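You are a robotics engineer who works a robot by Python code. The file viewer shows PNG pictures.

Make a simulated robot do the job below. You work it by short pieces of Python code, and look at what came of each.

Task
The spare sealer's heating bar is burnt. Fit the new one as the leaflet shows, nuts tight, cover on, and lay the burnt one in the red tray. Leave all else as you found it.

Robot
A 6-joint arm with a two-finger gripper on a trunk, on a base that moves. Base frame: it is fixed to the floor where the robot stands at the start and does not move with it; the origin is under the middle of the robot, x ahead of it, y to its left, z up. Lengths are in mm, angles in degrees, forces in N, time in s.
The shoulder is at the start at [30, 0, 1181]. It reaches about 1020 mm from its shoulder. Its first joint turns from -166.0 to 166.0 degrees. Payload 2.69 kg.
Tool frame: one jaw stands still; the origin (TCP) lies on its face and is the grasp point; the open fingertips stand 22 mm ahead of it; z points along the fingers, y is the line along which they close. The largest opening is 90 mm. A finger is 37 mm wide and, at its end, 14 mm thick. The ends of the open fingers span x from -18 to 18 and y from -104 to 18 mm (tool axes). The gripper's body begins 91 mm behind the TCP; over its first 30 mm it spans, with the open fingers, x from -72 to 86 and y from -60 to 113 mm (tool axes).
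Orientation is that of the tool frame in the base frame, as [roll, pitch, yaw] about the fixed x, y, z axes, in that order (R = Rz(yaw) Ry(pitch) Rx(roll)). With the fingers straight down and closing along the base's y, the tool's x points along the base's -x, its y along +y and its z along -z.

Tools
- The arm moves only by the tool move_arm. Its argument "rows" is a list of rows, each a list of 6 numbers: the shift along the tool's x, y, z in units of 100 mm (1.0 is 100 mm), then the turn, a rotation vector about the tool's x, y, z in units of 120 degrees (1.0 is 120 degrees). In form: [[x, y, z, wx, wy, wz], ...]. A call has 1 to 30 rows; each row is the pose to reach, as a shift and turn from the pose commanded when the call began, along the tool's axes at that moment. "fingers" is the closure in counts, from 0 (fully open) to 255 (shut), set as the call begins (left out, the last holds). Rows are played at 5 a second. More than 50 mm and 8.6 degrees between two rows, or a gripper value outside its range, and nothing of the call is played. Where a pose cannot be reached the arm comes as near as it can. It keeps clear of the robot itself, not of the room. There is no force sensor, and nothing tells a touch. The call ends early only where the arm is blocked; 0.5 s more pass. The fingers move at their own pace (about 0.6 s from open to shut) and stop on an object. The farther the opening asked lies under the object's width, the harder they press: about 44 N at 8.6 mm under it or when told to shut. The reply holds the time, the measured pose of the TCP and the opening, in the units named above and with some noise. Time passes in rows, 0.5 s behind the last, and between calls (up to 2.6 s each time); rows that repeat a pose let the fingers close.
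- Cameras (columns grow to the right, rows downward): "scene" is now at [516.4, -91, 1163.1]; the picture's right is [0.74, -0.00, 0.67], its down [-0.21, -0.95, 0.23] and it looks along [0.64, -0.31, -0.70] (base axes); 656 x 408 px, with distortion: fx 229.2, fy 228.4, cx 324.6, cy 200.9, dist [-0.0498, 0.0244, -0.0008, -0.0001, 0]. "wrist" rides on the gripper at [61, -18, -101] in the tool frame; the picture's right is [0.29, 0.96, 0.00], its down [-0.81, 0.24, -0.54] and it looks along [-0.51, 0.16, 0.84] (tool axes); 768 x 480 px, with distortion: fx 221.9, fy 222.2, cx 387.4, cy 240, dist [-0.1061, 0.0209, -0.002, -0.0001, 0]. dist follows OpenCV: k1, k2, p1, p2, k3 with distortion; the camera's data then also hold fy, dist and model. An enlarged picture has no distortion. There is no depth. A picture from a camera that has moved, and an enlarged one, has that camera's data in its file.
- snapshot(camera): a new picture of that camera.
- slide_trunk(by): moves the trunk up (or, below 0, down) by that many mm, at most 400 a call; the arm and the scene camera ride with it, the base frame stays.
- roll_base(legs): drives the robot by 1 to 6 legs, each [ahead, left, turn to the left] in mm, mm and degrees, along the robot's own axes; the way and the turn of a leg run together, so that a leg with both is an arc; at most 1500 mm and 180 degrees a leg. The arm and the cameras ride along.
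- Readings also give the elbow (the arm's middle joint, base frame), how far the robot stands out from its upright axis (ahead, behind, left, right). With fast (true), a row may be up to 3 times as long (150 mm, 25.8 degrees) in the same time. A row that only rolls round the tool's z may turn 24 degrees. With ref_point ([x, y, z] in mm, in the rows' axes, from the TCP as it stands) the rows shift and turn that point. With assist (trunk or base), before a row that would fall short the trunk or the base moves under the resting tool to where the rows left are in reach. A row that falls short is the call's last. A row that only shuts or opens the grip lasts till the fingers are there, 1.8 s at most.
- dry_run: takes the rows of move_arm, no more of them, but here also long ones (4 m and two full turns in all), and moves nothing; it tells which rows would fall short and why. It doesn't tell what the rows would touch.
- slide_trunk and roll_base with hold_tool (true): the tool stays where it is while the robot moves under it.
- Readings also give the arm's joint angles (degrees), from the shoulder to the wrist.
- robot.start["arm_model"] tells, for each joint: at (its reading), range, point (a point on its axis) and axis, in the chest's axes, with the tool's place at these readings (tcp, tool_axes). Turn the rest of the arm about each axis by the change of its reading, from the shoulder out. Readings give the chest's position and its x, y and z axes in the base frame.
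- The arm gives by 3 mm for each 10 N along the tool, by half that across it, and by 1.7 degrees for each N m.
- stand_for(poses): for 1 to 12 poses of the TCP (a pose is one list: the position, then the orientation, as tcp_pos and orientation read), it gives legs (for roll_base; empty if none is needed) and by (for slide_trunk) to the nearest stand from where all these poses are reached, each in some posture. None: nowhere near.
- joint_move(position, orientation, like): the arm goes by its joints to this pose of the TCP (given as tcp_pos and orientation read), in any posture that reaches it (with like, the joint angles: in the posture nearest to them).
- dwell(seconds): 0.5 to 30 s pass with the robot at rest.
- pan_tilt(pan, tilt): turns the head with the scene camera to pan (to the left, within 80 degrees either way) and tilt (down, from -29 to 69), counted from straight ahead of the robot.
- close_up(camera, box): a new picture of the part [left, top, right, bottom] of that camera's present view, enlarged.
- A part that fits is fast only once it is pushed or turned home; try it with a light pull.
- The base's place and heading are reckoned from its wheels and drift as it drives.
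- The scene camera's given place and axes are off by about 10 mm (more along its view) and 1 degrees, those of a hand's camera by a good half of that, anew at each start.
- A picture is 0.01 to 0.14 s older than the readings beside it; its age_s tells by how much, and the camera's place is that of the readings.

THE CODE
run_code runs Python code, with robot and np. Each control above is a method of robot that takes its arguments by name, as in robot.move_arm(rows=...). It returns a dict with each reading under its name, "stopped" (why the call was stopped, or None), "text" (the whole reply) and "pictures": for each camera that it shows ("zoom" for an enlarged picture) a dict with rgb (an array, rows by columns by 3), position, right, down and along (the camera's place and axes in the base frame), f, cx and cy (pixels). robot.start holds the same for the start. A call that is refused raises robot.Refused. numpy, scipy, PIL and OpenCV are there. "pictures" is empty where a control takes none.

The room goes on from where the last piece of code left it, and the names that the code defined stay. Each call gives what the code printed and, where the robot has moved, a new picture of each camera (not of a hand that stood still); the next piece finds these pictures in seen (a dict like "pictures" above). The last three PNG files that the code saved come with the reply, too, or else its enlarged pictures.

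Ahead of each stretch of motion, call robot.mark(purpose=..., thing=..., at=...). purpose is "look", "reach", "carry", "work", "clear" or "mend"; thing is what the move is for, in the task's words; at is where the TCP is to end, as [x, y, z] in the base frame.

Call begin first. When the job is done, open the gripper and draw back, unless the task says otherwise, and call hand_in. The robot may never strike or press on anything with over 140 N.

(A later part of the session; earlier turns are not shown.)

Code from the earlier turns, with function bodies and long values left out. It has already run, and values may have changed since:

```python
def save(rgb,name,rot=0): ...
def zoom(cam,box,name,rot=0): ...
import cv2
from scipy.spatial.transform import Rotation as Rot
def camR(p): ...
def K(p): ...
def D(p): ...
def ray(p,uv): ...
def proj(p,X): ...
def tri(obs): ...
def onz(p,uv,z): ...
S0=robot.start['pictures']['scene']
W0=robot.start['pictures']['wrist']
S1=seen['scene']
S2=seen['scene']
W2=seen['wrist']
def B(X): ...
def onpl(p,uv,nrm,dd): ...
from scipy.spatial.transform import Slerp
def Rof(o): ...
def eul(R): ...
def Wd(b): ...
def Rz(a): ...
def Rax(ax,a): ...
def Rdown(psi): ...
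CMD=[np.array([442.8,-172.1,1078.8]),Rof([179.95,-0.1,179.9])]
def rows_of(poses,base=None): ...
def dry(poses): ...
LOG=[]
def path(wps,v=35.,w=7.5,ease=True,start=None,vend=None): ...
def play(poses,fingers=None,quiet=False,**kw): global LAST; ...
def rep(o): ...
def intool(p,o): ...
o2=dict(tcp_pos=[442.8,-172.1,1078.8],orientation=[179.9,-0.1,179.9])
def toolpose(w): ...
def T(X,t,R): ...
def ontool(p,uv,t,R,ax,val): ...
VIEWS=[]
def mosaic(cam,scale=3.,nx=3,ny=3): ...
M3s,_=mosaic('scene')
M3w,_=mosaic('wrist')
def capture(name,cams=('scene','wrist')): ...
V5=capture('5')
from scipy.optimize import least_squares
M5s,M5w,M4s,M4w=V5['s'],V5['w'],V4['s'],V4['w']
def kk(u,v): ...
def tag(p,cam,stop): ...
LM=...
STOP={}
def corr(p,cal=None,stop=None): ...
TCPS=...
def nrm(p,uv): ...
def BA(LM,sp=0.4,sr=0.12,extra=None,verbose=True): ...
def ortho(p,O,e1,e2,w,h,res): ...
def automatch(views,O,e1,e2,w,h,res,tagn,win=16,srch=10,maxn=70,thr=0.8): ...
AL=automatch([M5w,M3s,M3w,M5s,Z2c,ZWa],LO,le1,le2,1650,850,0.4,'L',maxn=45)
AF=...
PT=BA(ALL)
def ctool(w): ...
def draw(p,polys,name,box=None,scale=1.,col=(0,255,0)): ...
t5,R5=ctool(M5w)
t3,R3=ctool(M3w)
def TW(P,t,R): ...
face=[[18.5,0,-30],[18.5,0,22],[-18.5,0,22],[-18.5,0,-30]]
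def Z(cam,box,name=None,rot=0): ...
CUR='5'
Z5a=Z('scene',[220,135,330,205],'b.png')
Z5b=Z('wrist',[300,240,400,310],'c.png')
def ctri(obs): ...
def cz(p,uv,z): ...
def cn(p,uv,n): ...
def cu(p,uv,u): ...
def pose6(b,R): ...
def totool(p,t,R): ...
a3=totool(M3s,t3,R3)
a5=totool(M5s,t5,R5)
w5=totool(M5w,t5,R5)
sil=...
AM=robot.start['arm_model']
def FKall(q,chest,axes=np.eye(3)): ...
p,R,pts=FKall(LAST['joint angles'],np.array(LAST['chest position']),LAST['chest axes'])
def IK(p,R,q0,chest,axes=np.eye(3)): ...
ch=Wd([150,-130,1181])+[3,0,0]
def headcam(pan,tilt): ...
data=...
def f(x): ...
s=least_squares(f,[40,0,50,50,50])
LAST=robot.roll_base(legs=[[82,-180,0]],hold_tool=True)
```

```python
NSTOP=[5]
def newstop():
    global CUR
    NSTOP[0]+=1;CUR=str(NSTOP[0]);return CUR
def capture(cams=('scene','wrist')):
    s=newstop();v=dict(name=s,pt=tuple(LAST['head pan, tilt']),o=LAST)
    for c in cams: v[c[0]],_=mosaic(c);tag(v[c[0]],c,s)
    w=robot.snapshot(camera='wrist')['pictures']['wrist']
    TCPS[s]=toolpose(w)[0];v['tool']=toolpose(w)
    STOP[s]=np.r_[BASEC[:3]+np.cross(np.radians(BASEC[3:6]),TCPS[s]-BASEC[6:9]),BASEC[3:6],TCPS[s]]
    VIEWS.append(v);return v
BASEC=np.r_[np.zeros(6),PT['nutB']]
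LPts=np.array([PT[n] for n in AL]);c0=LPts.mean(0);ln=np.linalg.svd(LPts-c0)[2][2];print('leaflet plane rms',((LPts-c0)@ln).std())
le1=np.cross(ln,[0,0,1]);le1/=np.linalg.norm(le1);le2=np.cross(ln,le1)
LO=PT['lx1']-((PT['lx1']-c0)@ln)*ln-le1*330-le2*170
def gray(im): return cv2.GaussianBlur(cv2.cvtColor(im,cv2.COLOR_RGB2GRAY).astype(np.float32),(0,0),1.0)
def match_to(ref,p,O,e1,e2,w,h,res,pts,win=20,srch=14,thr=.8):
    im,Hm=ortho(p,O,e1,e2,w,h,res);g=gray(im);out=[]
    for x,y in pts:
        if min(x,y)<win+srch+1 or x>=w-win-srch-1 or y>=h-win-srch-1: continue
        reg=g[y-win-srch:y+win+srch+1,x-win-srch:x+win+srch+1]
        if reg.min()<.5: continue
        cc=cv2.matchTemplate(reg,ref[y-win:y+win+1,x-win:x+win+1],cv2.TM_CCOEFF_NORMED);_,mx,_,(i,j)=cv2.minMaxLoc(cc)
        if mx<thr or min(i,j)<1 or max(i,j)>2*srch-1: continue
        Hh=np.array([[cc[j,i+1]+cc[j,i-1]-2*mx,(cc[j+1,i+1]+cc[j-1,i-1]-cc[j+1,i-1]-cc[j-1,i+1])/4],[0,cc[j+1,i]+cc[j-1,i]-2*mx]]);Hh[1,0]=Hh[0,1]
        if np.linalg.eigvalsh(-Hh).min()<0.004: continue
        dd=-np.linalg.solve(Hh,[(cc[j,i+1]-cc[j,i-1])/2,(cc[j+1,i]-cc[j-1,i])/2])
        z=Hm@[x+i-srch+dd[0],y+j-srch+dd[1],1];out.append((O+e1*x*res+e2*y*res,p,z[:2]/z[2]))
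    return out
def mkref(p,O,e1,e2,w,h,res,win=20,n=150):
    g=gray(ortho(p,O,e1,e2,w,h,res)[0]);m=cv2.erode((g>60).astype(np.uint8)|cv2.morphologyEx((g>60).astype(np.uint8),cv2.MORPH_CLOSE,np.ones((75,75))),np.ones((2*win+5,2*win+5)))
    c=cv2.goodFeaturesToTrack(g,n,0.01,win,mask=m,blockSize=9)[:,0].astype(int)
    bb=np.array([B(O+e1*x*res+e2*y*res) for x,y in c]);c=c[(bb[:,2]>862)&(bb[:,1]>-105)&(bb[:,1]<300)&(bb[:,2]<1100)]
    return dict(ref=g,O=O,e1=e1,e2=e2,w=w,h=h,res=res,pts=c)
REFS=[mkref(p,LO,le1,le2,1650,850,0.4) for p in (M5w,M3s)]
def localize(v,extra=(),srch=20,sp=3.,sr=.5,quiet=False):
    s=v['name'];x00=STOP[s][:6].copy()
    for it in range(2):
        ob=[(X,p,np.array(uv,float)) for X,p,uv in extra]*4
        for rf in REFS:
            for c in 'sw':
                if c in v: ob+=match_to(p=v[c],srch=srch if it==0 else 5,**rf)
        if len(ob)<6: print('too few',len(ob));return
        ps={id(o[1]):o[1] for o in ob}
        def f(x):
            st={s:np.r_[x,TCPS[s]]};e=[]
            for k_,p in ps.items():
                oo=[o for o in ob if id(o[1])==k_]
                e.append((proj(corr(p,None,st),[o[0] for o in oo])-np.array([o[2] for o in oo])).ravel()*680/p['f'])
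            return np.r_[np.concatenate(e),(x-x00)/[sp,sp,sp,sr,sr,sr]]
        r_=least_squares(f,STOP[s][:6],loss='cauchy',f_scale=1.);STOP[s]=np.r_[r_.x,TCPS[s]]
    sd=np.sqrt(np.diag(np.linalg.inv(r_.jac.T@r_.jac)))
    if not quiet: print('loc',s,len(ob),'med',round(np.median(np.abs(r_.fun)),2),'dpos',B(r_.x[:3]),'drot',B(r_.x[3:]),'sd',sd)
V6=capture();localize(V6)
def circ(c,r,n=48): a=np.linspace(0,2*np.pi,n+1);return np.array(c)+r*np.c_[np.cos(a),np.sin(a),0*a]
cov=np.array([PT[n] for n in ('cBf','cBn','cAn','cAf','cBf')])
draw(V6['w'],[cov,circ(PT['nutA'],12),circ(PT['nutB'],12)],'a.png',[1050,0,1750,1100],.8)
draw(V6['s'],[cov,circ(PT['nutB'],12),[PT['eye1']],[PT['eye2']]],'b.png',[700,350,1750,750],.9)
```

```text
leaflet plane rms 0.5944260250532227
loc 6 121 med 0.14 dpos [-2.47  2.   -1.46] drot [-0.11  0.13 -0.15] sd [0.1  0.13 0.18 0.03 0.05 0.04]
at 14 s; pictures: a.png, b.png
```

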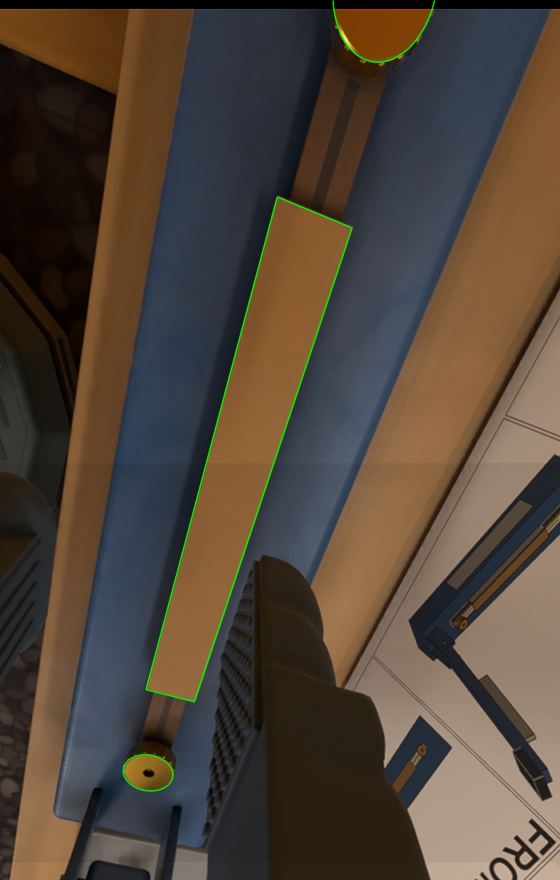

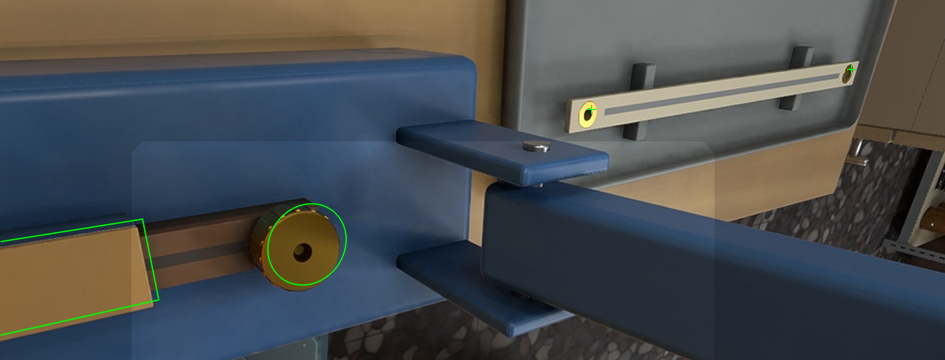

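```python
def rel(s,w):
    t,R=toolpose(w);return R.T@(s['position']-t),camR(s)@R
a=rel(V5['s'],V5['w']);b=rel(V6['s'],V6['w']);print(a[0],b[0],Rot.from_matrix(a[1]@b[1].T).as_rotvec(degrees=True))
a=rel(S2,W2);b=rel(M3s,M3w);c=rel(M4s,M4w);print(a[0],b[0],c[0],Rot.from_matrix(a[1]@b[1].T).as_rotvec(degrees=True),Rot.from_matrix(c[1]@b[1].T).as_rotvec(degrees=True))
for i in range(3):
    s=robot.snapshot(camera='scene')['pictures']['scene'];w=robot.snapshot(camera='wrist')['pictures']['wrist'];print(s['position'],w['position'],s['age_s'],w['age_s'])
print(V6['tool'][0],eul(V6['tool'][1]),LAST['tcp_pos'],LAST['orientation'])
print(len(match_to(p=V6['s'],srch=20,**REFS[0])),len(match_to(p=V6['s'],srch=20,**REFS[1])))
```

```text
[-58.06  61.94 -74.1 ] [-56.77  60.44 -73.07] [-0.09 -0.03  0.04]
[-43.46  23.3  -90.64] [-43.66  23.34 -90.23] [-42.25  20.72 -89.45] [-0.02  0.01  0.02] [0.01 0.01 0.03]
[ 687.6 -269.9 1092.4] [ 660.8 -132.  1119. ] 0.039 0.048
[ 687.6 -269.9 1092.4] [ 660.8 -132.  1119. ] 0.039 0.048
[ 687.6 -269.9 1092.4] [ 660.8 -132.  1119. ] 0.039 0.048
[ 655.18 -194.06 1018.83] [179.7    0.19  66.41] [652.7, -195.0, 1016.5] [179.7, 0.3, 66.3]
0 0
at 14 s; pictures: none, as the robot has not moved
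```

```python
o5=dict(tcp_pos=[652.4,-186.1,1017.2],orientation=[179.8,0.1,66.8])
tab=[('0',robot.start,S0,W0),('2',o2,S2,W2),('3',LOG[0],M3s,M3w),('4',LOG[1],M4s,M4w),('5',o5,M5s,M5w),('6',LAST,V6['s'],V6['w'])]
for n,o,s,w in tab:
    t,Rw=toolpose(w);R=Rof(o['orientation']);tp=np.array(o['tcp_pos'])
    print(n,'w in tool',Rw.T@(w['position']-tp),'off base',w['position']-tp-Rw@[61,-18,-101],'s in tool',Rw.T@(s['position']-tp),'rot',Rot.from_matrix(Rw@R.T).as_rotvec(degrees=True))
    if 'joint angles' in o:
        p,RR,_=FKall(o['joint angles'],np.array(o['chest position']),o['chest axes']);print('    fk-tcp',p-tp,Rot.from_matrix(RR@R.T).as_rotvec(degrees=True))
```

```text
0 w in tool [  58.79  -19.16 -100.44] off base [ 2.21 -1.16 -0.57] s in tool [-73.45  81.37 -84.05] rot [ 0.03 -0.03 -0.  ]
    fk-tcp [-0.53  0.84  2.3 ] [-0.04 -0.19  0.2 ]
2 w in tool [  58.79  -19.17 -100.49] off base [ 2.2  -1.18 -0.51] s in tool [-43.46  23.29 -90.67] rot [-0.03  0.03  0.  ]
3 w in tool [  60.62  -20.22 -100.54] off base [-0.15 -2.25 -0.46] s in tool [-41.83  22.28 -90.3 ] rot [-0.04  0.08 -0.06]
    fk-tcp [-2.68 -0.81  2.32] [-0.15 -0.15 -0.  ]
4 w in tool [  58.76  -18.14 -100.83] off base [-1.02 -2.   -0.16] s in tool [-42.28  21.75 -89.82] rot [-0.09  0.02 -0.05]
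    fk-tcp [-2.53  0.67  2.83] [-0.18 -0.08  0.07]
5 w in tool [  61.33  -19.23 -100.92] off base [-1.    0.79 -0.09] s in tool [-55.52  61.87 -74.56] rot [-0.04  0.03 -0.11]
6 w in tool [  60.64  -17.25 -102.79] off base [ 0.53 -0.62  1.8 ] s in tool [-54.93  62.35 -75.4 ] rot [ 0.1  -0.04  0.11]
    fk-tcp [-1.63  1.68  2.82] [ 0.03 -0.09  0.11]
at 14 s; pictures: none, as the robot has not moved
```

```python
print(M4w['position'],M5w['position'],Rot.from_matrix(camR(M4w)@camR(M5w).T).as_rotvec(degrees=True))
g4=gray(M4w['rgb']);g5=gray(M5w['rgb'])
for (x,y) in [kk(1394,60),kk(1273,262),kk(1123,888),kk(1907,660),kk(1587,969),kk(760,600),kk(1000,460)]:
    x=int(x);y=int(y)
    cc=cv2.matchTemplate(g4[y-50:y+51,x-50:x+51],g5[y-30:y+31,x-30:x+31],cv2.TM_CCOEFF_NORMED);_,mx,_,(i,j)=cv2.minMaxLoc(cc);print(x,y,i-20,j-20,round(mx,2))
print(STOP['4'][:6],STOP['5'][:6])
print(S1['position'],robot.start['pictures']['wrist']['position'],W2['position'])
```

```text
[ 659.1 -124.6 1117.6] [ 658.8 -121.8 1117.9] [ 0.02  0.2  -0.16]
1537 66 0 -2 1.0
1404 289 0 -1 1.0
1238 979 2 0 0.99
2103 728 5 -2 0.98
1750 1068 3 0 0.98
838 661 2 1 0.98
1103 507 2 1 1.0
[ 0.11  0.03 -0.    0.03 -0.06  0.07] [-0.18  0.06 -0.52 -0.06  0.07 -0.01]
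[ 545.5  -91.  1205.6] [ 384.  -191.3 1179.6] [ 384.2 -191.3 1179.4]
at 14 s; pictures: none, as the robot has not moved
```

```python
WR=Rot.from_matrix([camR(w)@Rof(o['orientation']) for n,o,s,w in tab]).mean().as_matrix()
TOOL={n:(np.array(o['tcp_pos'],float),camR(w).T@WR) for n,o,s,w in tab};TOOL['1']=TOOL['2']
for s in TOOL: TCPS[s]=TOOL[s][0]
# head kinematics from the reported places
hs=[(s,n) for n,o,s,w in tab]+[(S1,'1')]
def hpos(x,s,R):
    Rh=camR(s)@R; fw=Rh[2]; rad=np.array([fw[0],0,fw[2]]);rad/=np.linalg.norm(rad)
    return x[:3]+Rh.T@x[3:6]+rad*x[6]
f=lambda x:np.r_[np.concatenate([TOOL[n][1].T@(s['position']-TOOL[n][0])-hpos(x,s,TOOL[n][1]) for s,n in hs])/1.3,x[6]/10]
sol=least_squares(f,[0,89,-166,0,-26,104,0]);print(sol.x,np.round(sol.fun*1.3,1));H0=sol.x.copy()
CAL={'wrist':np.r_[61.4,-14.5,-103,-.13,.42,.47],'scene':np.r_[H0[:3],H0[3:6]+[5,.8,8.5],H0[6],.06,-.62,-.3]}
STOP={}
def stool(s,stop=None):
    t,R=TOOL[s]; x=(stop if stop is not None else STOP).get(s)
    if x is None: return t,R
    return t+x[:3],Rot.from_rotvec(np.radians(x[3:6])).as_matrix()@R
def corr(p,cal=None,stop=None):
    c=(cal or CAL)[p['cam']]; t0,R0=TOOL[p['stop']]; t,R=stool(p['stop'],stop)
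    if p['cam']=='wrist': loc=c[:3];Rc=WR
    else: loc=hpos(c,p,R0);Rc=camR(p)@R0
    q={k_:v for k_,v in p.items()};q['position']=t+R@loc
    q['right'],q['down'],q['along']=Rot.from_rotvec(np.radians(c[-3:])).as_matrix()@Rc@R.T
    return q
def ctool(w): return stool(w['stop'])
def BA(LM,sp=0.3,sr=0.07,extra=None,verbose=True,iters=20):
    global BASEC
    names=list(LM); stops=sorted({p['stop'] for n in names for p,_ in LM[n]},key=int)
    cams={};ob=[]
    for i,n in enumerate(names):
        for p,uv in LM[n]:
            key=(p['cam'],p['stop'])
            if key not in cams: cams[key]=(len(cams),{k_:v for k_,v in p.items() if k_!='rgb'})
            sig=(1.2 if not n.startswith('auto') else 0.6)/p['f']*(0.7 if p['f']<300 else 1)
            ob.append((i,cams[key][0],np.r_[nrm(p,uv),1.],max(sig,0.0007)))
    cl=[v[1] for v in cams.values()]
    pi=np.array([o[0] for o in ob]);ci=np.array([o[1] for o in ob]);xs=np.array([o[2] for o in ob]);sg=np.array([o[3] for o in ob])
    X0=np.array([tri([(corr(p),uv) for p,uv in LM[n]])[0] for n in names]);ns=len(stops);nb=22
    def basec(b,s): return np.r_[b[:3]+np.cross(np.radians(b[3:6]),TCPS[s]-PB0),b[3:6]] if int(s)>=6 else np.zeros(6)
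    def unpack(x):
        return {'scene':x[:10],'wrist':x[10:16]},{s:x[nb+6*j:nb+6+6*j]+basec(x[16:22],s) for j,s in enumerate(stops)},x[nb+6*ns:].reshape(-1,3)
    def res(x):
        cal,st,X=unpack(x);qs=[corr(p,cal,st) for p in cl]
        Rs=np.array([[q['right'],q['down'],q['along']] for q in qs]);Ps=np.array([q['position'] for q in qs])
        Xc=np.einsum('nij,nj->ni',Rs[ci],X[pi]-Ps[ci]);e=(Xc[:,:2]/Xc[:,2:]-xs[:,:2])/sg[:,None]
        e=e/(1+(np.linalg.norm(e,axis=1,keepdims=True)/2.)**2)**.3
        pr=np.r_[(x[:7]-H0)/[2,2,2,8,8,14,2],x[7:10],(x[10:13]-[61,-18,-101])/5,x[13:16]/.7,x[16:22]/[10,10,1,.15,.15,1],(x[nb:nb+6*ns].reshape(-1,6)/[sp,sp,sp,sr,sr,sr]).ravel()]
        return np.r_[e.ravel(),pr,extra(cal) if extra else []]
    x=np.r_[CAL['scene'],CAL['wrist'],BASEC,np.concatenate([STOP[s][:6]-basec(BASEC,s) if s in STOP else np.zeros(6) for s in stops]),X0.ravel()]
    m=len(res(x));nc=nb+6*ns;lam=1e-5;ar=2*np.arange(len(pi))
    for it in range(iters):
        r0=res(x);J=np.zeros((m,len(x)))
        for j in range(nc):
            d=np.zeros(len(x));d[j]=1e-4;J[:,j]=(res(x+d)-r0)/1e-4
        for a in range(3):
            d=np.zeros(len(x));d[nc+a::3]=1e-3;col=(res(x+d)-r0)/1e-3
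            for b in range(2): J[ar+b,nc+3*pi+a]=col[ar+b]
        H=J.T@J;g=J.T@r0
        while True:
            dx=-np.linalg.solve(H+lam*np.diag(np.diag(H))+1e-9*np.eye(len(x)),g)
            if (res(x+dx)**2).sum()<=(r0**2).sum() or lam>1e4: break
            lam*=10
        x=x+dx;lam=max(lam/10,1e-10)
        if np.abs(dx[:nc]).max()<3e-3: break
    cal,st,X=unpack(x);CAL.update(cal);STOP.update(st);BASEC=x[16:22].copy()
    sd=np.sqrt(np.diag(np.linalg.inv(H+1e-9*np.eye(len(x)))));e=res(x)[:2*len(pi)].reshape(-1,2)
    print('rms',np.sqrt((e**2).mean()),'n',len(pi),'it',it)
    print('scene',cal['scene'],sd[:10]);print('wrist',cal['wrist'],sd[10:16]);print('base',BASEC,sd[16:22])
    if verbose:
        for j,s in enumerate(stops): print(s,x[nb+6*j:nb+6+6*j])
        for i,n in enumerate(names):
            if not n.startswith('auto'): print(n,B(X[i]),sd[nc+3*i:nc+3*i+3],np.linalg.norm(e[pi==i],axis=1))
    return dict(zip(names,X))
PB0=PT['nutB'].copy();BASEC=np.zeros(6)
LM['nutB']+=[(Z5a,(425,217)),(Z5b,(375,340))];LM['cBf']+=[(Z5a,(77,155)),(Z5b,(503,144))];LM['cBn']+=[(Z5a,(108,329)),(Z5b,(373,110))]
PT=BA({**LM,**AL,**AF})
fz=np.array([PT[n] for n in AF]);print('floor z',np.median(fz[:,2]))
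```

```text
[  -0.32   89.55 -165.53   -1.16  -25.84  105.61    0.78] [-0.7  0.4 -0.1 -1.   0.9 -0.4  0.6 -0.  -0.   0.1 -0.6  0.5  0.2 -0.9  0.4  0.7 -0.3 -0.4  0.1  0.5  0.1  0.1]
rms 0.3924802637384479 n 422 it 7
scene [  -0.42   89.86 -164.72    5.74  -22.2   112.91   -0.17   -0.12   -0.81   -0.2 ] [1.5  1.06 1.86 1.5  0.8  0.83 1.21 0.07 0.07 0.06]
wrist [  62.48  -15.51 -106.68   -0.05    0.27    0.68] [0.81 0.45 2.12 0.05 0.07 0.07]
base [0. 0. 0. 0. 0. 0.] [10.   10.    1.    0.15  0.15  1.  ]
0 [ 0.11 -0.17  0.12 -0.03 -0.04 -0.04]
1 [-0.06 -0.2  -0.04 -0.02  0.02 -0.05]
2 [ 0.24  0.34  0.14  0.02 -0.04  0.12]
3 [-0.31  0.08  0.04  0.02  0.03 -0.  ]
4 [ 0.04  0.01 -0.03  0.02 -0.04  0.03]
5 [-0.02 -0.05 -0.22 -0.    0.03 -0.04]
nutB [667.45 -31.62 937.31] [0.34 0.41 2.46] [0.06 0.35 0.68 0.62 0.81 1.91 0.68 1.11]
nutA [666.1  228.42 936.68] [0.82 0.96 2.57] [1.07 0.29 0.95 0.89]
cBf [678.8    8.48 925.61] [0.4  0.31 2.48] [0.23 1.1  0.5  0.68 0.55 1.02 0.4  0.17]
cBn [655.97   8.51 926.14] [0.35 0.3  2.48] [0.82 0.22 1.21 1.77 1.56 0.84 1.59]
cAn [654.87 187.75 926.43] [0.7  0.79 2.76] [0.18 0.26 0.97]
cAf [677.71 188.07 925.89] [0.88 0.77 3.12] [0.28 1.63 0.9 ]
eye1 [ 681.52 -217.88  868.52] [0.56 1.38 2.81] [0.44 0.43 0.44 0.6 ]
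eye2 [ 689.88 -474.77  869.62] [1.43 3.7  3.2 ] [0.63 0.21 0.61]
lx1 [840.73  23.18 974.46] [1.25 0.83 2.45] [0.64 0.79 0.09]
lx2 [774.49  23.93 862.68] [0.87 0.5  2.82] [0.2  0.53 1.49 0.49]
lx3 [ 772.56 -108.67  862.57] [0.69 1.55 3.29] [0.24 0.16]
lx4 [ 906.49   22.22 1088.2 ] [1.5 1.  2.2] [0.62 0.24]
lBR [ 769.44 -117.36  857.06] [0.68 1.33 3.03] [0.43 0.6  0.57]
lTR [ 924.53 -123.05 1114.21] [6.25 8.27 2.82] [0.36 0.28 1.12]
padn [ 662.39  -84.29 1073.75] [0.43 0.67 2.19] [0.74 0.29]
padf [ 673.09  -84.12 1074.4 ] [0.44 0.7  2.19] [0.89 0.3 ]
floor z 1.9574142632640203
at 14 s; pictures: none, as the robot has not moved
```

```python
def basec(s): return np.r_[BASEC[:3]+np.cross(np.radians(BASEC[3:6]),TCPS[s]-PB0),BASEC[3:6]]
def capture(cams=('scene','wrist'),o=None):
    o=o or LAST
    s=newstop();v=dict(name=s,pt=tuple(o['head pan, tilt']),o=o)
    for c in cams: v[c[0]],_=mosaic(c);tag(v[c[0]],c,s)
    w=robot.snapshot(camera='wrist')['pictures']['wrist']
    TOOL[s]=(np.array(o['tcp_pos'],float),camR(w).T@WR);TCPS[s]=TOOL[s][0];STOP[s]=basec(s)
    VIEWS.append(v);return v
def remap():
    global REFS,LO,le1,le2,ln
    LPts=np.array([PT[n] for n in AL]);c0=LPts.mean(0);ln=np.linalg.svd(LPts-c0)[2][2];print('leaflet plane rms',((LPts-c0)@ln).std())
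    if ln[2]<0: ln=-ln
    le1=np.cross(ln,[0,0,1]);le1/=np.linalg.norm(le1);le2=np.cross(ln,le1)
    LO=PT['lx1']-((PT['lx1']-c0)@ln)*ln-le1*330-le2*170
    REFS=[mkref(p,LO,le1,le2,1650,850,0.4) for p in (M5w,M3s)]
remap()
def localize(v,extra=(),srch=20,sp=3.,sr=.3,quiet=False):
    s=v['name'];x00=basec(s)
    for it in range(2):
        ob=[(X,p,np.array(uv,float)) for X,p,uv in extra]*4
        for rf in REFS:
            for c in 'sw':
                if c in v: ob+=match_to(p=v[c],srch=srch if it==0 else 5,**rf)
        if len(ob)<6: print('too few',len(ob));return
        ps={id(o[1]):o[1] for o in ob}
        def f(x):
            e=[]
            for k_,p in ps.items():
                oo=[o for o in ob if id(o[1])==k_]
                e.append((proj(corr(p,None,{s:x}),[o[0] for o in oo])-np.array([o[2] for o in oo])).ravel()*680/p['f'])
            return np.r_[np.concatenate(e),(x-x00)/[sp,sp,sp,sr,sr,sr]]
        r_=least_squares(f,STOP[s][:6],loss='cauchy',f_scale=1.);STOP[s]=r_.x
    sd=np.sqrt(np.diag(np.linalg.inv(r_.jac.T@r_.jac)))
    if not quiet: print('loc',s,len(ob),'med',round(np.median(np.abs(r_.fun)),2),'dpos',B(r_.x[:3]),'drot',B(r_.x[3:]),'vs base',B((r_.x-x00)[:3]),B((r_.x-x00)[3:]),'sd',sd)
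STOP['6']=np.zeros(6);localize(V6)
cov=np.array([PT[n] for n in ('cBf','cBn','cAn','cAf','cBf')])
draw(V6['w'],[cov,circ(PT['nutA'],12),circ(PT['nutB'],12)],'a.png',[1050,0,1750,1100],.8)
draw(V6['s'],[cov,circ(PT['nutB'],12),[PT['eye1']],[PT['eye2']]],'b.png',[700,350,1750,750],.9)
t5,R5=ctool(M5w)
draw(M5s,[TW(face,t5,R5),TW([[0,0,0]],t5,R5)],'c.png',[100,750,750,1350],1.2)
print([ontool(corr(M5s),(333,913),t5,R5,1,y) for y in (0,2)],[ontool(corr(M5w),kk(1247,629),t5,R5,0,x) for x in (17.5,18.5)])
```

```text
leaflet plane rms 0.5169378583812165
loc 6 121 med 0.09 dpos [-0.3   1.27  0.68] drot [-0.04  0.1  -0.16] vs base [-0.3   1.27  0.68] [-0.04  0.1  -0.16] sd [0.1  0.12 0.17 0.03 0.05 0.04]
[array([-17.47,   0.  ,  22.53]), array([-19.11,   2.  ,  19.09])] [array([17.5 ,  0.35, 17.18]), array([18.5 ,  0.  , 14.43])]
at 14 s; pictures: a.png, b.png, c.png
```

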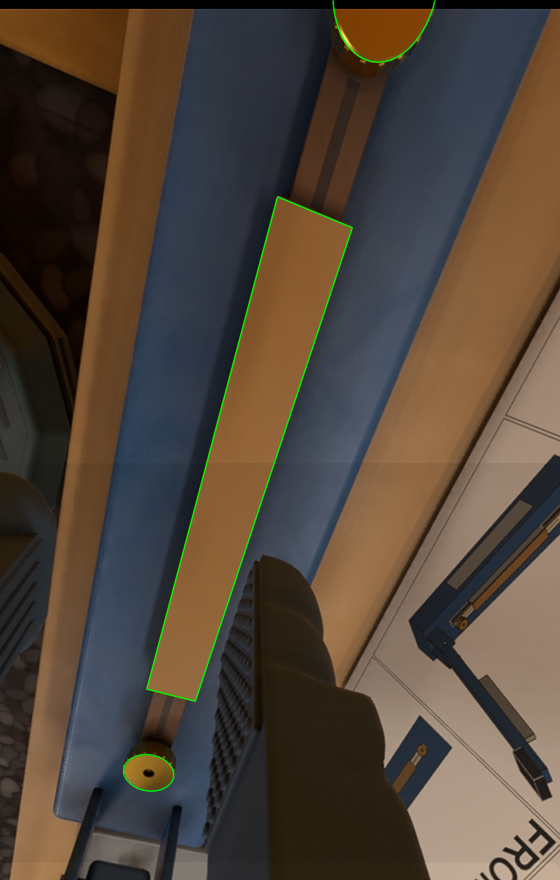

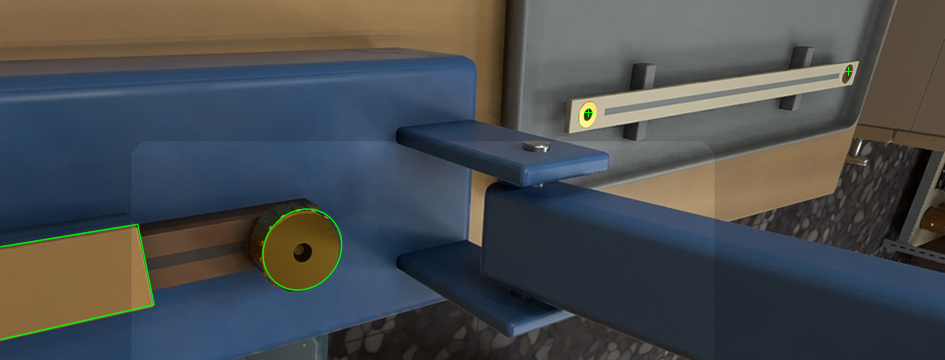

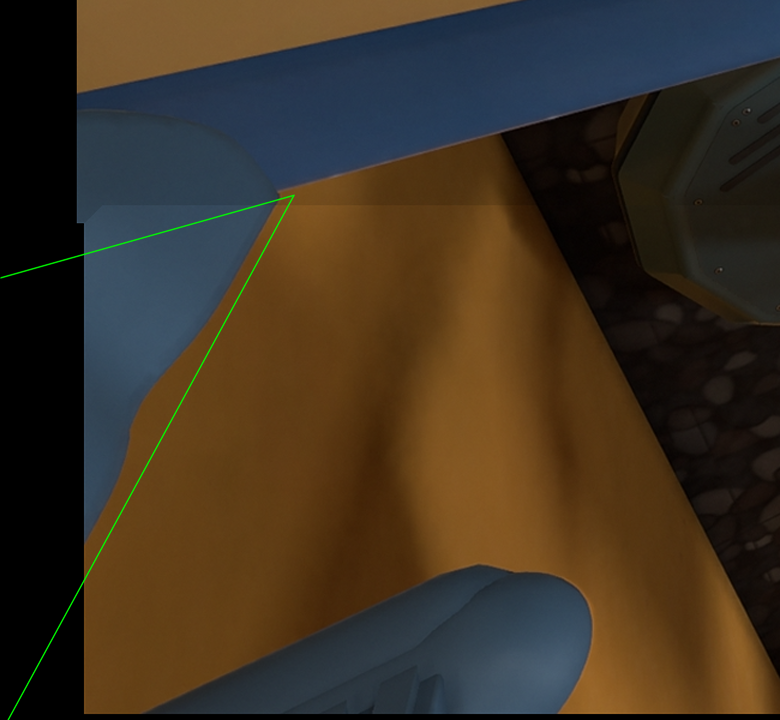

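```python
BASEC=STOP['6'].copy();BASEC[:3]-=np.cross(np.radians(BASEC[3:6]),TCPS['6']-PB0)
dA=PT['nutA']-PT['nutB']; th=np.arctan2(dA[1],dA[0])-np.pi/2; print(np.degrees(th))
nv=np.array([np.cos(th),np.sin(th),0]);uv_=np.array([-np.sin(th),np.cos(th),0])
for n in ('nutA','nutB','cBf','cAf','cBn','cAn'): print(n,B(PT[n]))
print('top',ctri([(M3s,(876,449)),(M5s,(1159,630)),(M5w,kk(1066,904))]),ctri([(M3s,(994,438)),(M5s,(1161,489)),(M5w,kk(1154,924))]))
def m2r(p,R=None):
    """map pose -> reading frame"""
    p=np.array(p,float);d=BASEC[:3]+np.cross(np.radians(BASEC[3:6]),p-PB0)
    if R is None: return p-d
    return p-d,Rot.from_rotvec(-np.radians(BASEC[3:6])).as_matrix()@R
def r2m(p): p=np.array(p,float);return p+BASEC[:3]+np.cross(np.radians(BASEC[3:6]),p-PB0)
def G(b,R): return m2r(Wd(b),R)
def rep(o):
    p=np.array(o['tcp_pos']);R=Rof(o['orientation'])
    print('t',o['time_s'],'map',B(r2m(p)),'err',B(p-CMD[0]),'rot err',B(Rot.from_matrix(R@CMD[1].T).as_rotvec(degrees=True)),'open',o['opening'],'q',o['joint angles'],'out',o['stands out'])
CMD[0],CMD[1]=TOOL['6'][0].copy(),TOOL['6'][1].copy()
cf=B((PT['cBf']+PT['cAf'])/2);print(cf)
robot.mark(purpose='reach',thing='cover',at=list(G([cf[0],cf[1],932],Rdown(0))[0]))
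r=play(path([G([cf[0]+5,cf[1],975],Rdown(0)),G([cf[0]+5,cf[1],938],Rdown(0))],v=28),fingers=140)
V7=capture();localize(V7)
```

```text
-24.249488013040278
nutA [667.28 224.94 936.68]
nutB [667.28 -35.11 937.31]
cBf [678.83   4.94 925.61]
cAf [678.68 184.53 925.89]
cBn [656.01   5.08 926.14]
cAn [655.84 184.33 926.43]
top (array([644.16, -84.09, 909.32]), [0.2, 0.2, 0.2]) (array([690.25, -84.19, 909.22]), [0.1, 0.3, 0.2])
[678.76  94.74 925.75]
t 15.8 map [683.58  94.56 937.27] err [-0.17 -0.17 -0.73] rot err [-0.24 -0.   -0.11] open 40.4 q [0.7, 41.2, 0.0, 103.5, -0.5, 35.1, 113.5] out [689.0, 270.0, 270.0, 270.0]
loc 7 60 med 0.16 dpos [ 0.14 -0.15  0.04] drot [-0.08 -0.04 -0.15] vs base [ 0.57 -1.35 -0.62] [-0.05 -0.14  0.02] sd [0.12 0.14 0.29 0.06 0.11 0.06]
at 16 s; pictures: scene, wrist, 169_zoom.png, 170_zoom.png, 171_zoom.png
```

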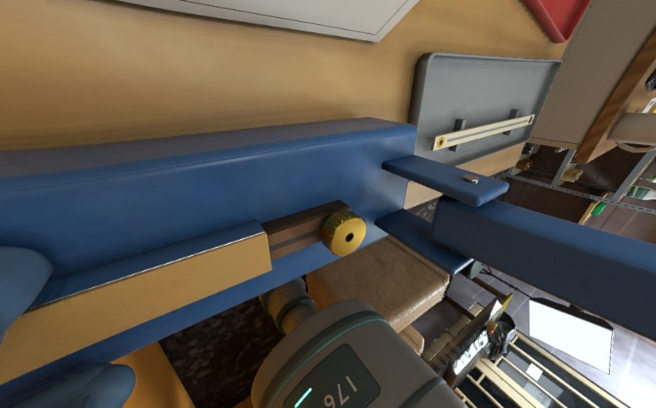

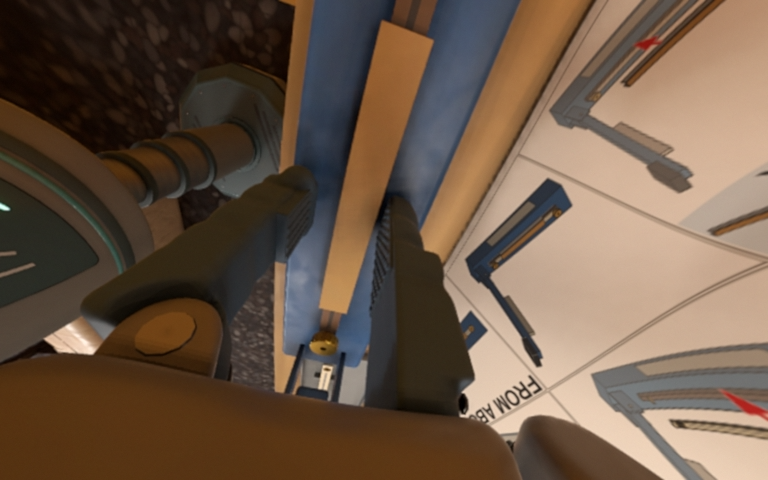

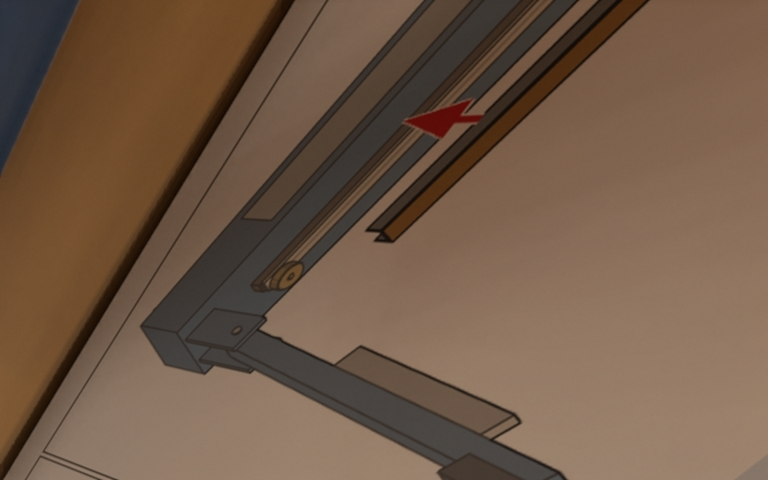

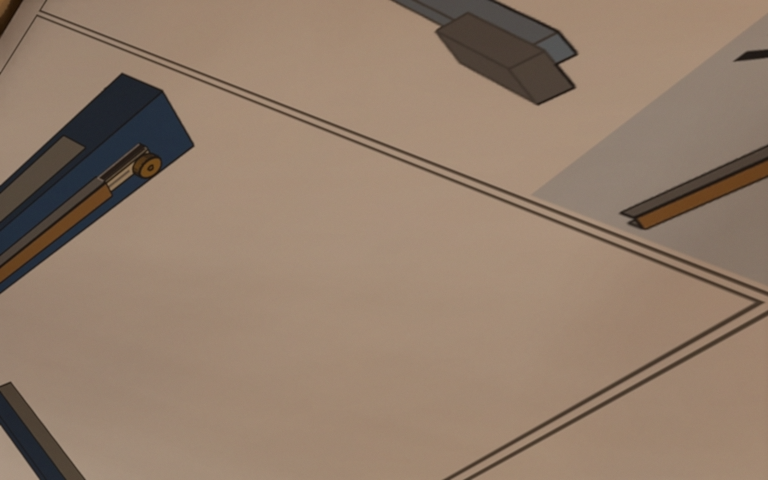

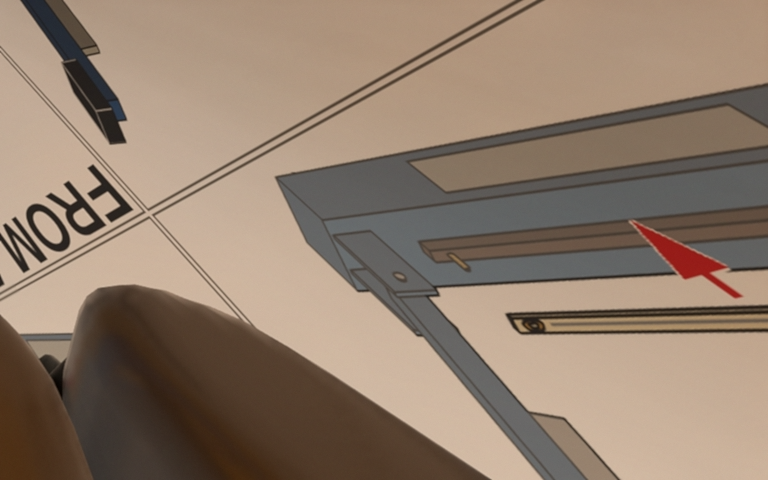

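```python
Z7a=Z('scene',[240,185,380,285],'a.png')
Z7b=Z('scene',[0,225,140,345],'b.png')
Z7c=Z('wrist',[280,140,440,260],'c.png')
t7,R7=ctool(V7['w']);print(B(t7))
print('cover in tool',[T(PT[n],t7,R7) for n in ('cBf','cAf','cBn','cAn')])
print([cz(V7['w'],proj(corr(V7['w']),[PT['cAf']])[0],925.9)])
```

```text
[684.15  93.21 936.64]
cover in tool [array([-88.2 ,  -5.34,  11.58]), array([91.39, -5.48, 10.16]), array([-88.06, -28.16,  11.02]), array([ 91.18, -28.31,   9.58])]
[array([678.68, 184.53, 925.9 ])]
at 16 s; pictures: a.png, b.png, c.png
```

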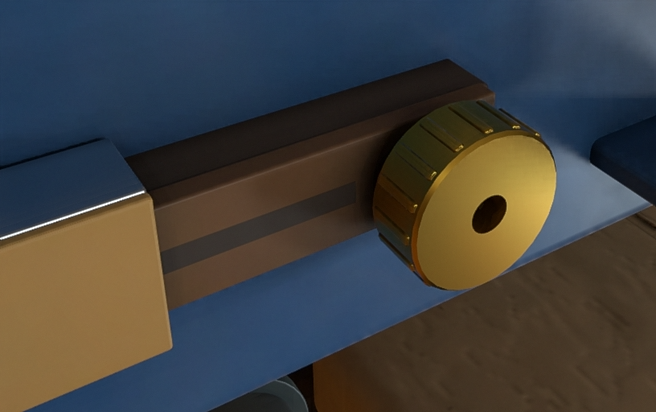

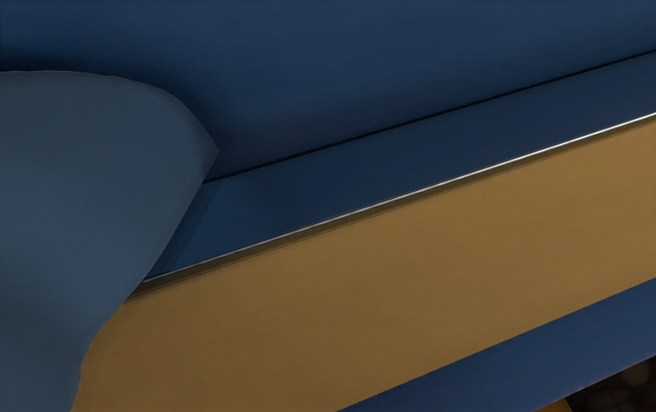

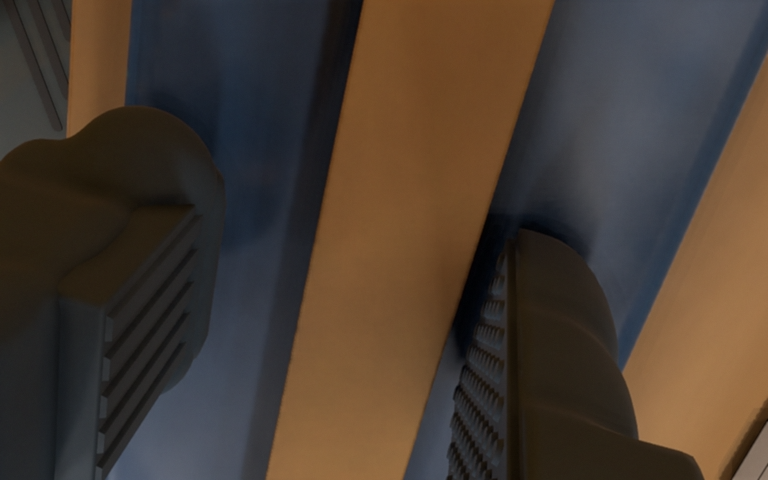

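```python
print('rail/bar side',[cn(Z7a,uv,675.2) for uv in [(447,60),(483,84),(495,95),(127,160),(148,192),(156,208)]])
print('cover side',[cn(Z7a,uv,678.8) for uv in [(105,139),(146,192),(152,200)]],[cn(Z7b,uv,678.8) for uv in [(400,124),(400,200)]])
print('nut',cz(Z7a,(490,213),937.3))
nb=PT['nutB']
draw(Z7a,[circ(nb,12),(circ(nb-[0,0,10],12),(255,0,0)),(circ(nb-[0,0,12],12),(0,255,255)),circ(nb,2.6)],'a.png',[330,60,600,320],3)
print('cover in tool from wrist',[ontool(corr(Z7c),uv,t7,R7,2,10.9) for uv in [(553,2),(405,478),(363,2),(267,478)]])
```

```text
rail/bar side [array([675.2 , -46.24, 911.55]), array([675.2 , -46.13, 920.48]), array([675.2 , -45.55, 923.95]), array([675.2 ,   3.87, 911.58]), array([675.2 ,   4.1 , 919.63]), array([675.2 ,   4.45, 923.2 ])]
cover side [array([678.8 ,   6.01, 911.08]), array([678.8 ,   5.72, 924.58]), array([678.8 ,   5.7 , 926.41])] [array([678.8 ,  64.32, 910.14]), array([678.8 ,  62.49, 924.46])]
nut [667.43 -34.46 937.3 ]
cover in tool from wrist [array([49.71, -5.45, 10.9 ]), array([-29.14,  -5.06,  10.9 ]), array([ 42.6 , -28.31,  10.9 ]), array([-36.45, -27.95,  10.9 ])]
at 16 s; pictures: a.png
```

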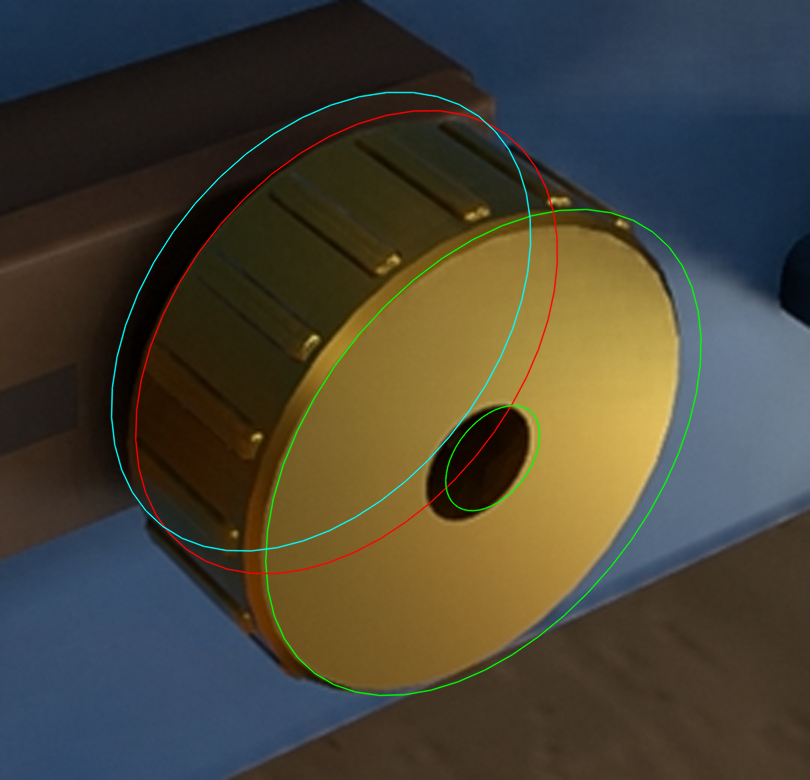

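```python
def rel_move(db,drot=None,**kw):
    R=CMD[1] if drot is None else Rot.from_rotvec(np.radians(Wd(drot))).as_matrix()@CMD[1]
    return CMD[0]+Wd(db),R
p1=rel_move([-4.6,1,-2],[.28,0,.2]);p2=rel_move([-4.6,1,-5.5],[.28,0,.2]);p3=rel_move([-4.6,1,-8],[.28,0,.2])
r=play([p1,p2,p3])
V8=capture(('wrist',));localize(V8);print(B(ctool(V8['w'])[0]))
Z8b=Z('scene',[0,225,140,345],'b.png')
```

```text
t 16.6 map [678.22  96.   932.87] err [-0.93  0.25  2.87] rot err [-0.12 -0.1  -0.31] open 40.4 q [0.6, 41.5, 0.0, 104.2, 0.2, 34.0, 113.1] out [686.0, 270.0, 270.0, 270.0]
loc 8 60 med 0.16 dpos [ 1.18  0.55 -0.71] drot [-0.14  0.08 -0.11] vs base [ 1.61 -0.66 -1.38] [-0.1  -0.02  0.05] sd [0.13 0.15 0.3  0.06 0.11 0.06]
[679.83  95.34 931.49]
at 17 s; pictures: scene, wrist, b.png
```

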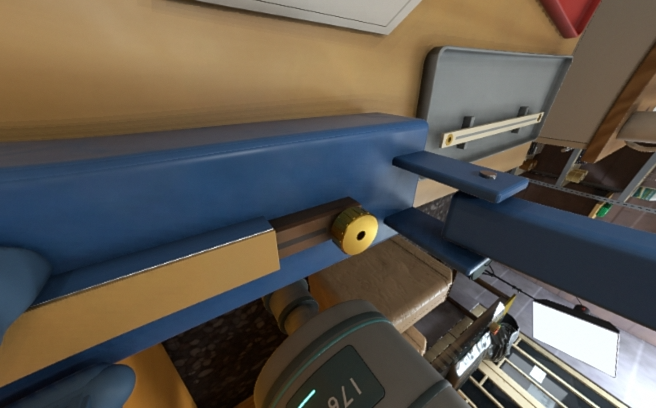

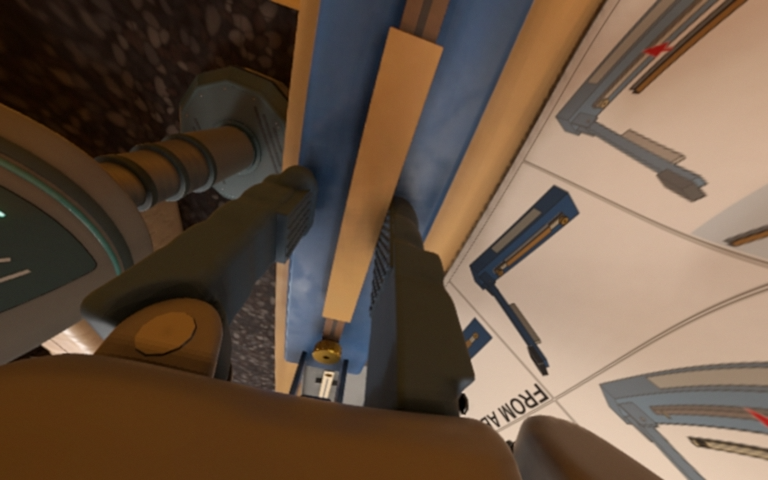

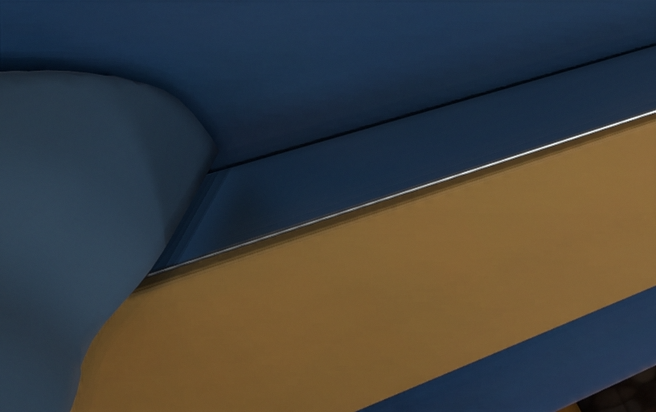

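```python
def cnt(mm): return int(round(np.clip((90-mm)/90*255,0,255)))
p1=rel_move([-.6,0,4.5])
robot.mark(purpose='reach',thing='cover',at=list(p1[0]))
r=play([p1,p1,p1],fingers=cnt(15))
V9=capture(('wrist',));localize(V9);print(B(ctool(V9['w'])[0]))
Z9=Z('wrist',[290,140,450,260],'a.png')
robot.mark(purpose='carry',thing='cover',at=list(G([748,-400,880],Rdown(0))[0]))
r=play([rel_move([0,0,z]) for z in (3,8,15,25,38,48)])
Z('wrist',[290,140,450,260],'b.png');
```

```text
t 17.5 map [679.13  95.2  934.87] err [ 0.58 -0.54  0.37] rot err [-0.22 -0.4  -0.42] open 21.9 q [0.5, 41.2, 0.0, 104.5, -0.2, 33.7, 113.5] out [685.0, 270.0, 270.0, 270.0]
loc 9 59 med 0.16 dpos [-0.19  0.9  -1.64] drot [-0.2  0.1 -0.1] vs base [ 0.23 -0.31 -2.31] [-0.17  0.    0.06] sd [0.13 0.15 0.3  0.06 0.11 0.06]
[679.36  94.89 932.56]
t 19.1 map [679.59  96.61 983.87] err [0.95 0.83 1.37] rot err [-0.32 -0.   -0.31] open 21.9 q [0.5, 36.1, 0.0, 104.0, -0.1, 39.5, 113.4] out [686.0, 270.0, 270.0, 270.0]
at 19 s; pictures: scene, wrist, a.png, b.png
```

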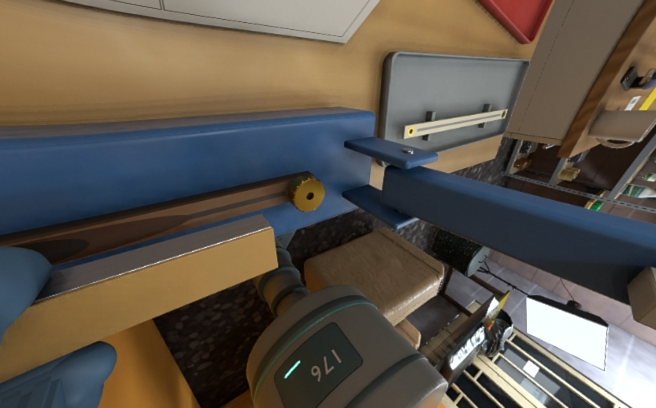

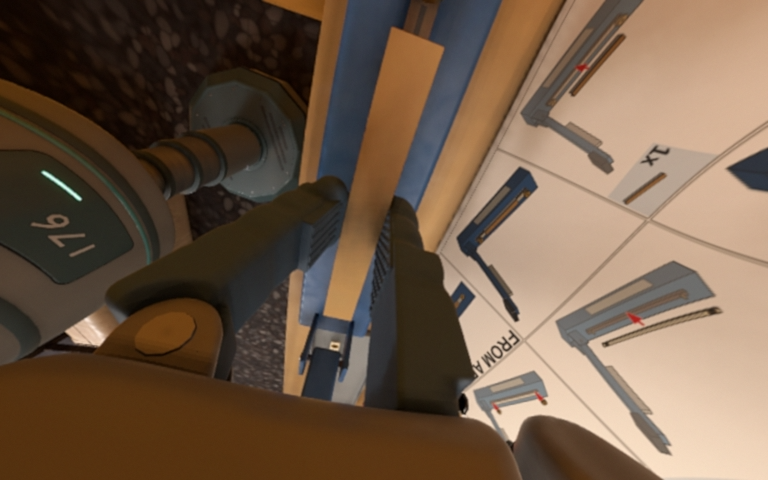

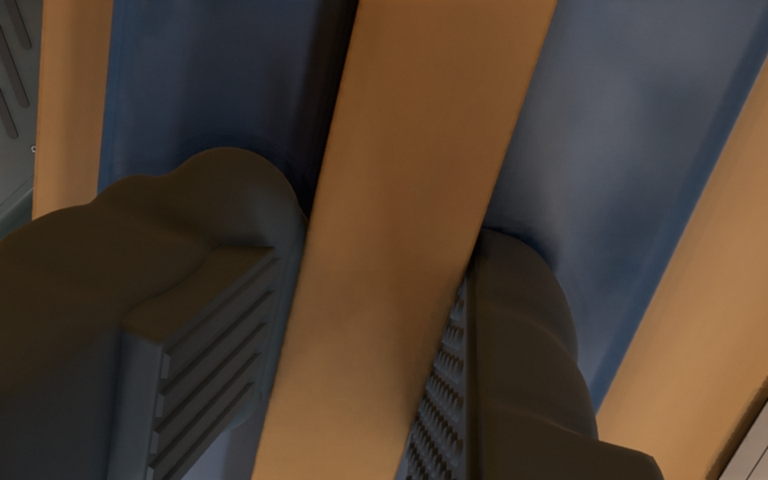

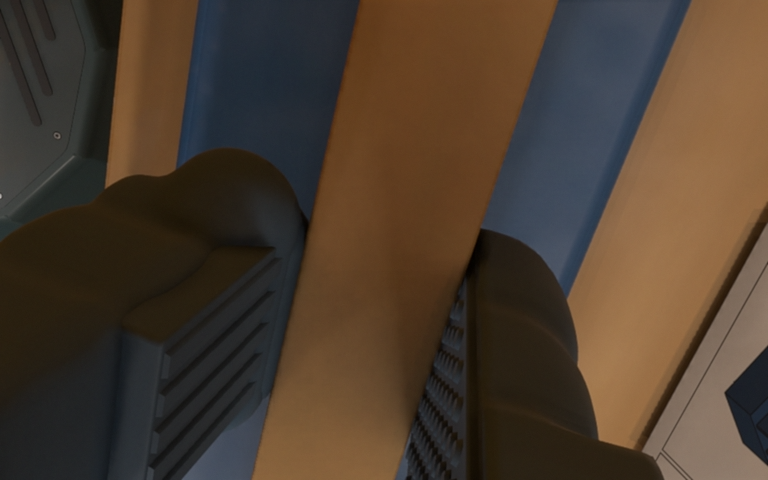

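```python
Bm=lambda:np.array([nv,uv_,[0,0,1.]])
def boxd(P,c,ax,h):
    q=np.abs((P-c)@np.array(ax).T)-h; return np.linalg.norm(np.maximum(q,0),axis=1)+np.minimum(q.max(1),0)
la=np.radians(9.6);ad=np.array([0,-np.sin(la),np.cos(la)]);af=np.array([0,np.cos(la),np.sin(la)]);AX=[[1,0,0],af,ad];a0=np.array([667.3,-88,950])
lnb=B(ln);lc=B(PT['lx1'])+[0,65,0];lup=np.cross([0,1,0],lnb);lup*=np.sign(lup[2])
OBS={'arm':(a0+ad*200-af*12,AX,[14,12,200]),'handle':(a0+ad*370-af*20,AX,[25,22,50]),'pad':(a0+ad*222+af*10,AX,[7,10,100]),
 'cheeks':([667.3,-100,941],np.eye(3),[26,17,32]),'body':([667.3,80,882],np.eye(3),[45,198,27.5]),
 'wall':([700,452,1000],np.eye(3),[1500,100,1000]),'leaflet':(lc+lup*15-lnb*3,[lnb,np.cross(lup,lnb),lup],[3,215,153]),
 'shelf':([1000,0,1500],np.eye(3),[240,560,100]),'bench':([870,-100,830],np.eye(3),[275,460,25.5])}
HEAD=[-32,28]
def handpts(op=40,head=None):
    pan,tilt=head or HEAD;S=[]
    for x in (-13,0,13):
        for z in range(-85,1,12): S.append((x,10,z,11,'finger'))
    dl=np.arcsin((45.7-op)/92)
    for x in (-11,0,11):
        for l in (0,20,40,60,78): S.append((x,-46-12*np.cos(dl)+l*np.sin(dl),-84+l*np.cos(dl),12,'jaw'))
    for x in (-18,12):
        for y in (-42,-18,6):
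            for z in (-111,-135,-160,-185): S.append((x,y,z,22,'body'))
    for y in (-32,-18,-4):
        for x,z in ((66,-112),(45,-125),(72,-130)): S.append((x,y,z,21,'cam'))
    fw,up,sd=headcam(pan,tilt);c=np.array([0,89.5,-166])+50*fw+5*up
    for s_ in (-14,14): S.append((*(c+sd*s_),54,'head'))
    S.append((0,85,-166,32,'neck'));S.append((0,50,-166,32,'neck'))
    S.append((0,0,-200,52,'wrist'));S.append((0,0,-238,62,'wrist'))
    return np.array([s[:3] for s in S],float),np.array([s[3] for s in S],float),[s[4] for s in S]
def clear(poses,op=40,head=None,skip=(),held=None,show=True):
    P,r_,nm=handpts(op,head)
    if held is not None: P=np.r_[P,held];r_=np.r_[r_,np.full(len(held),6.)];nm=nm+['held']*len(held)
    q=np.array(LAST['joint angles']);ch=np.array(LAST['chest position']);best={};qs=[]
    for i,(p,R) in enumerate(poses):
        q,e=IK(p,R,q,ch,LAST['chest axes']);qs.append(np.r_[q,e]);pts=FKall(q,ch,LAST['chest axes'])[2]
        fa=np.array([pts[5]+(pts[3]-pts[5])*s for s in np.linspace(.1,1,10)])
        X=np.r_[P@R.T+p,fa]@Bm().T;rr=np.r_[r_,np.full(10,55.)];nn=nm+['forearm']*10
        for k_,(c,ax,h) in OBS.items():
            if k_ in skip: continue
            d=boxd(X,np.array(c),ax,np.array(h))-rr;j=d.argmin()
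            if k_ not in best or d[j]<best[k_][0]: best[k_]=(round(float(d[j])),nn[j],i)
    qs=np.array(qs)
    if show: print({k_:v for k_,v in best.items() if v[0]<45},'q',qs.min(0).round(0),qs.max(0).round(0))
    return best,qs
def smooth(wps,n=3):
    # corner cutting of positions, keeping both ends
    P=[(CMD[0],CMD[1])]+list(wps)
    def mix(a,b,t): return (a[0]*(1-t)+b[0]*t,Slerp([0,1],Rot.from_matrix([a[1],b[1]]))(t).as_matrix())
    for _ in range(n):
        Q=[P[0]]
        for i in range(len(P)-1):
            if i>0: Q.append(mix(P[i],P[i+1],.25))
            if i<len(P)-2: Q.append(mix(P[i],P[i+1],.75))
        P=Q+[P[-1]]
    return P[1:]
heldc=np.array([[x,-12,14] for x in range(-90,91,30)],float)
wp=[G([560,85,990],Rdown(0)),G([500,-10,990],Rdown(0)),G([500,-215,985],Rdown(0)),G([640,-350,975],Rdown(0)),G([748,-395,950],Rdown(1))]
pp=path(smooth(wp),v=42);print(len(pp));clear(pp,22,held=heldc);print(dry(pp))
```

```text
19
{'arm': (28, 'head', 6), 'pad': (33, 'head', 6)} q [-3. 16.  0. 84.  0. 21. 63.  0.] [ 50.  49.   0. 143.   0.  46. 116.   0.]
every row is in reach
at 19 s; pictures: scene, wrist
```

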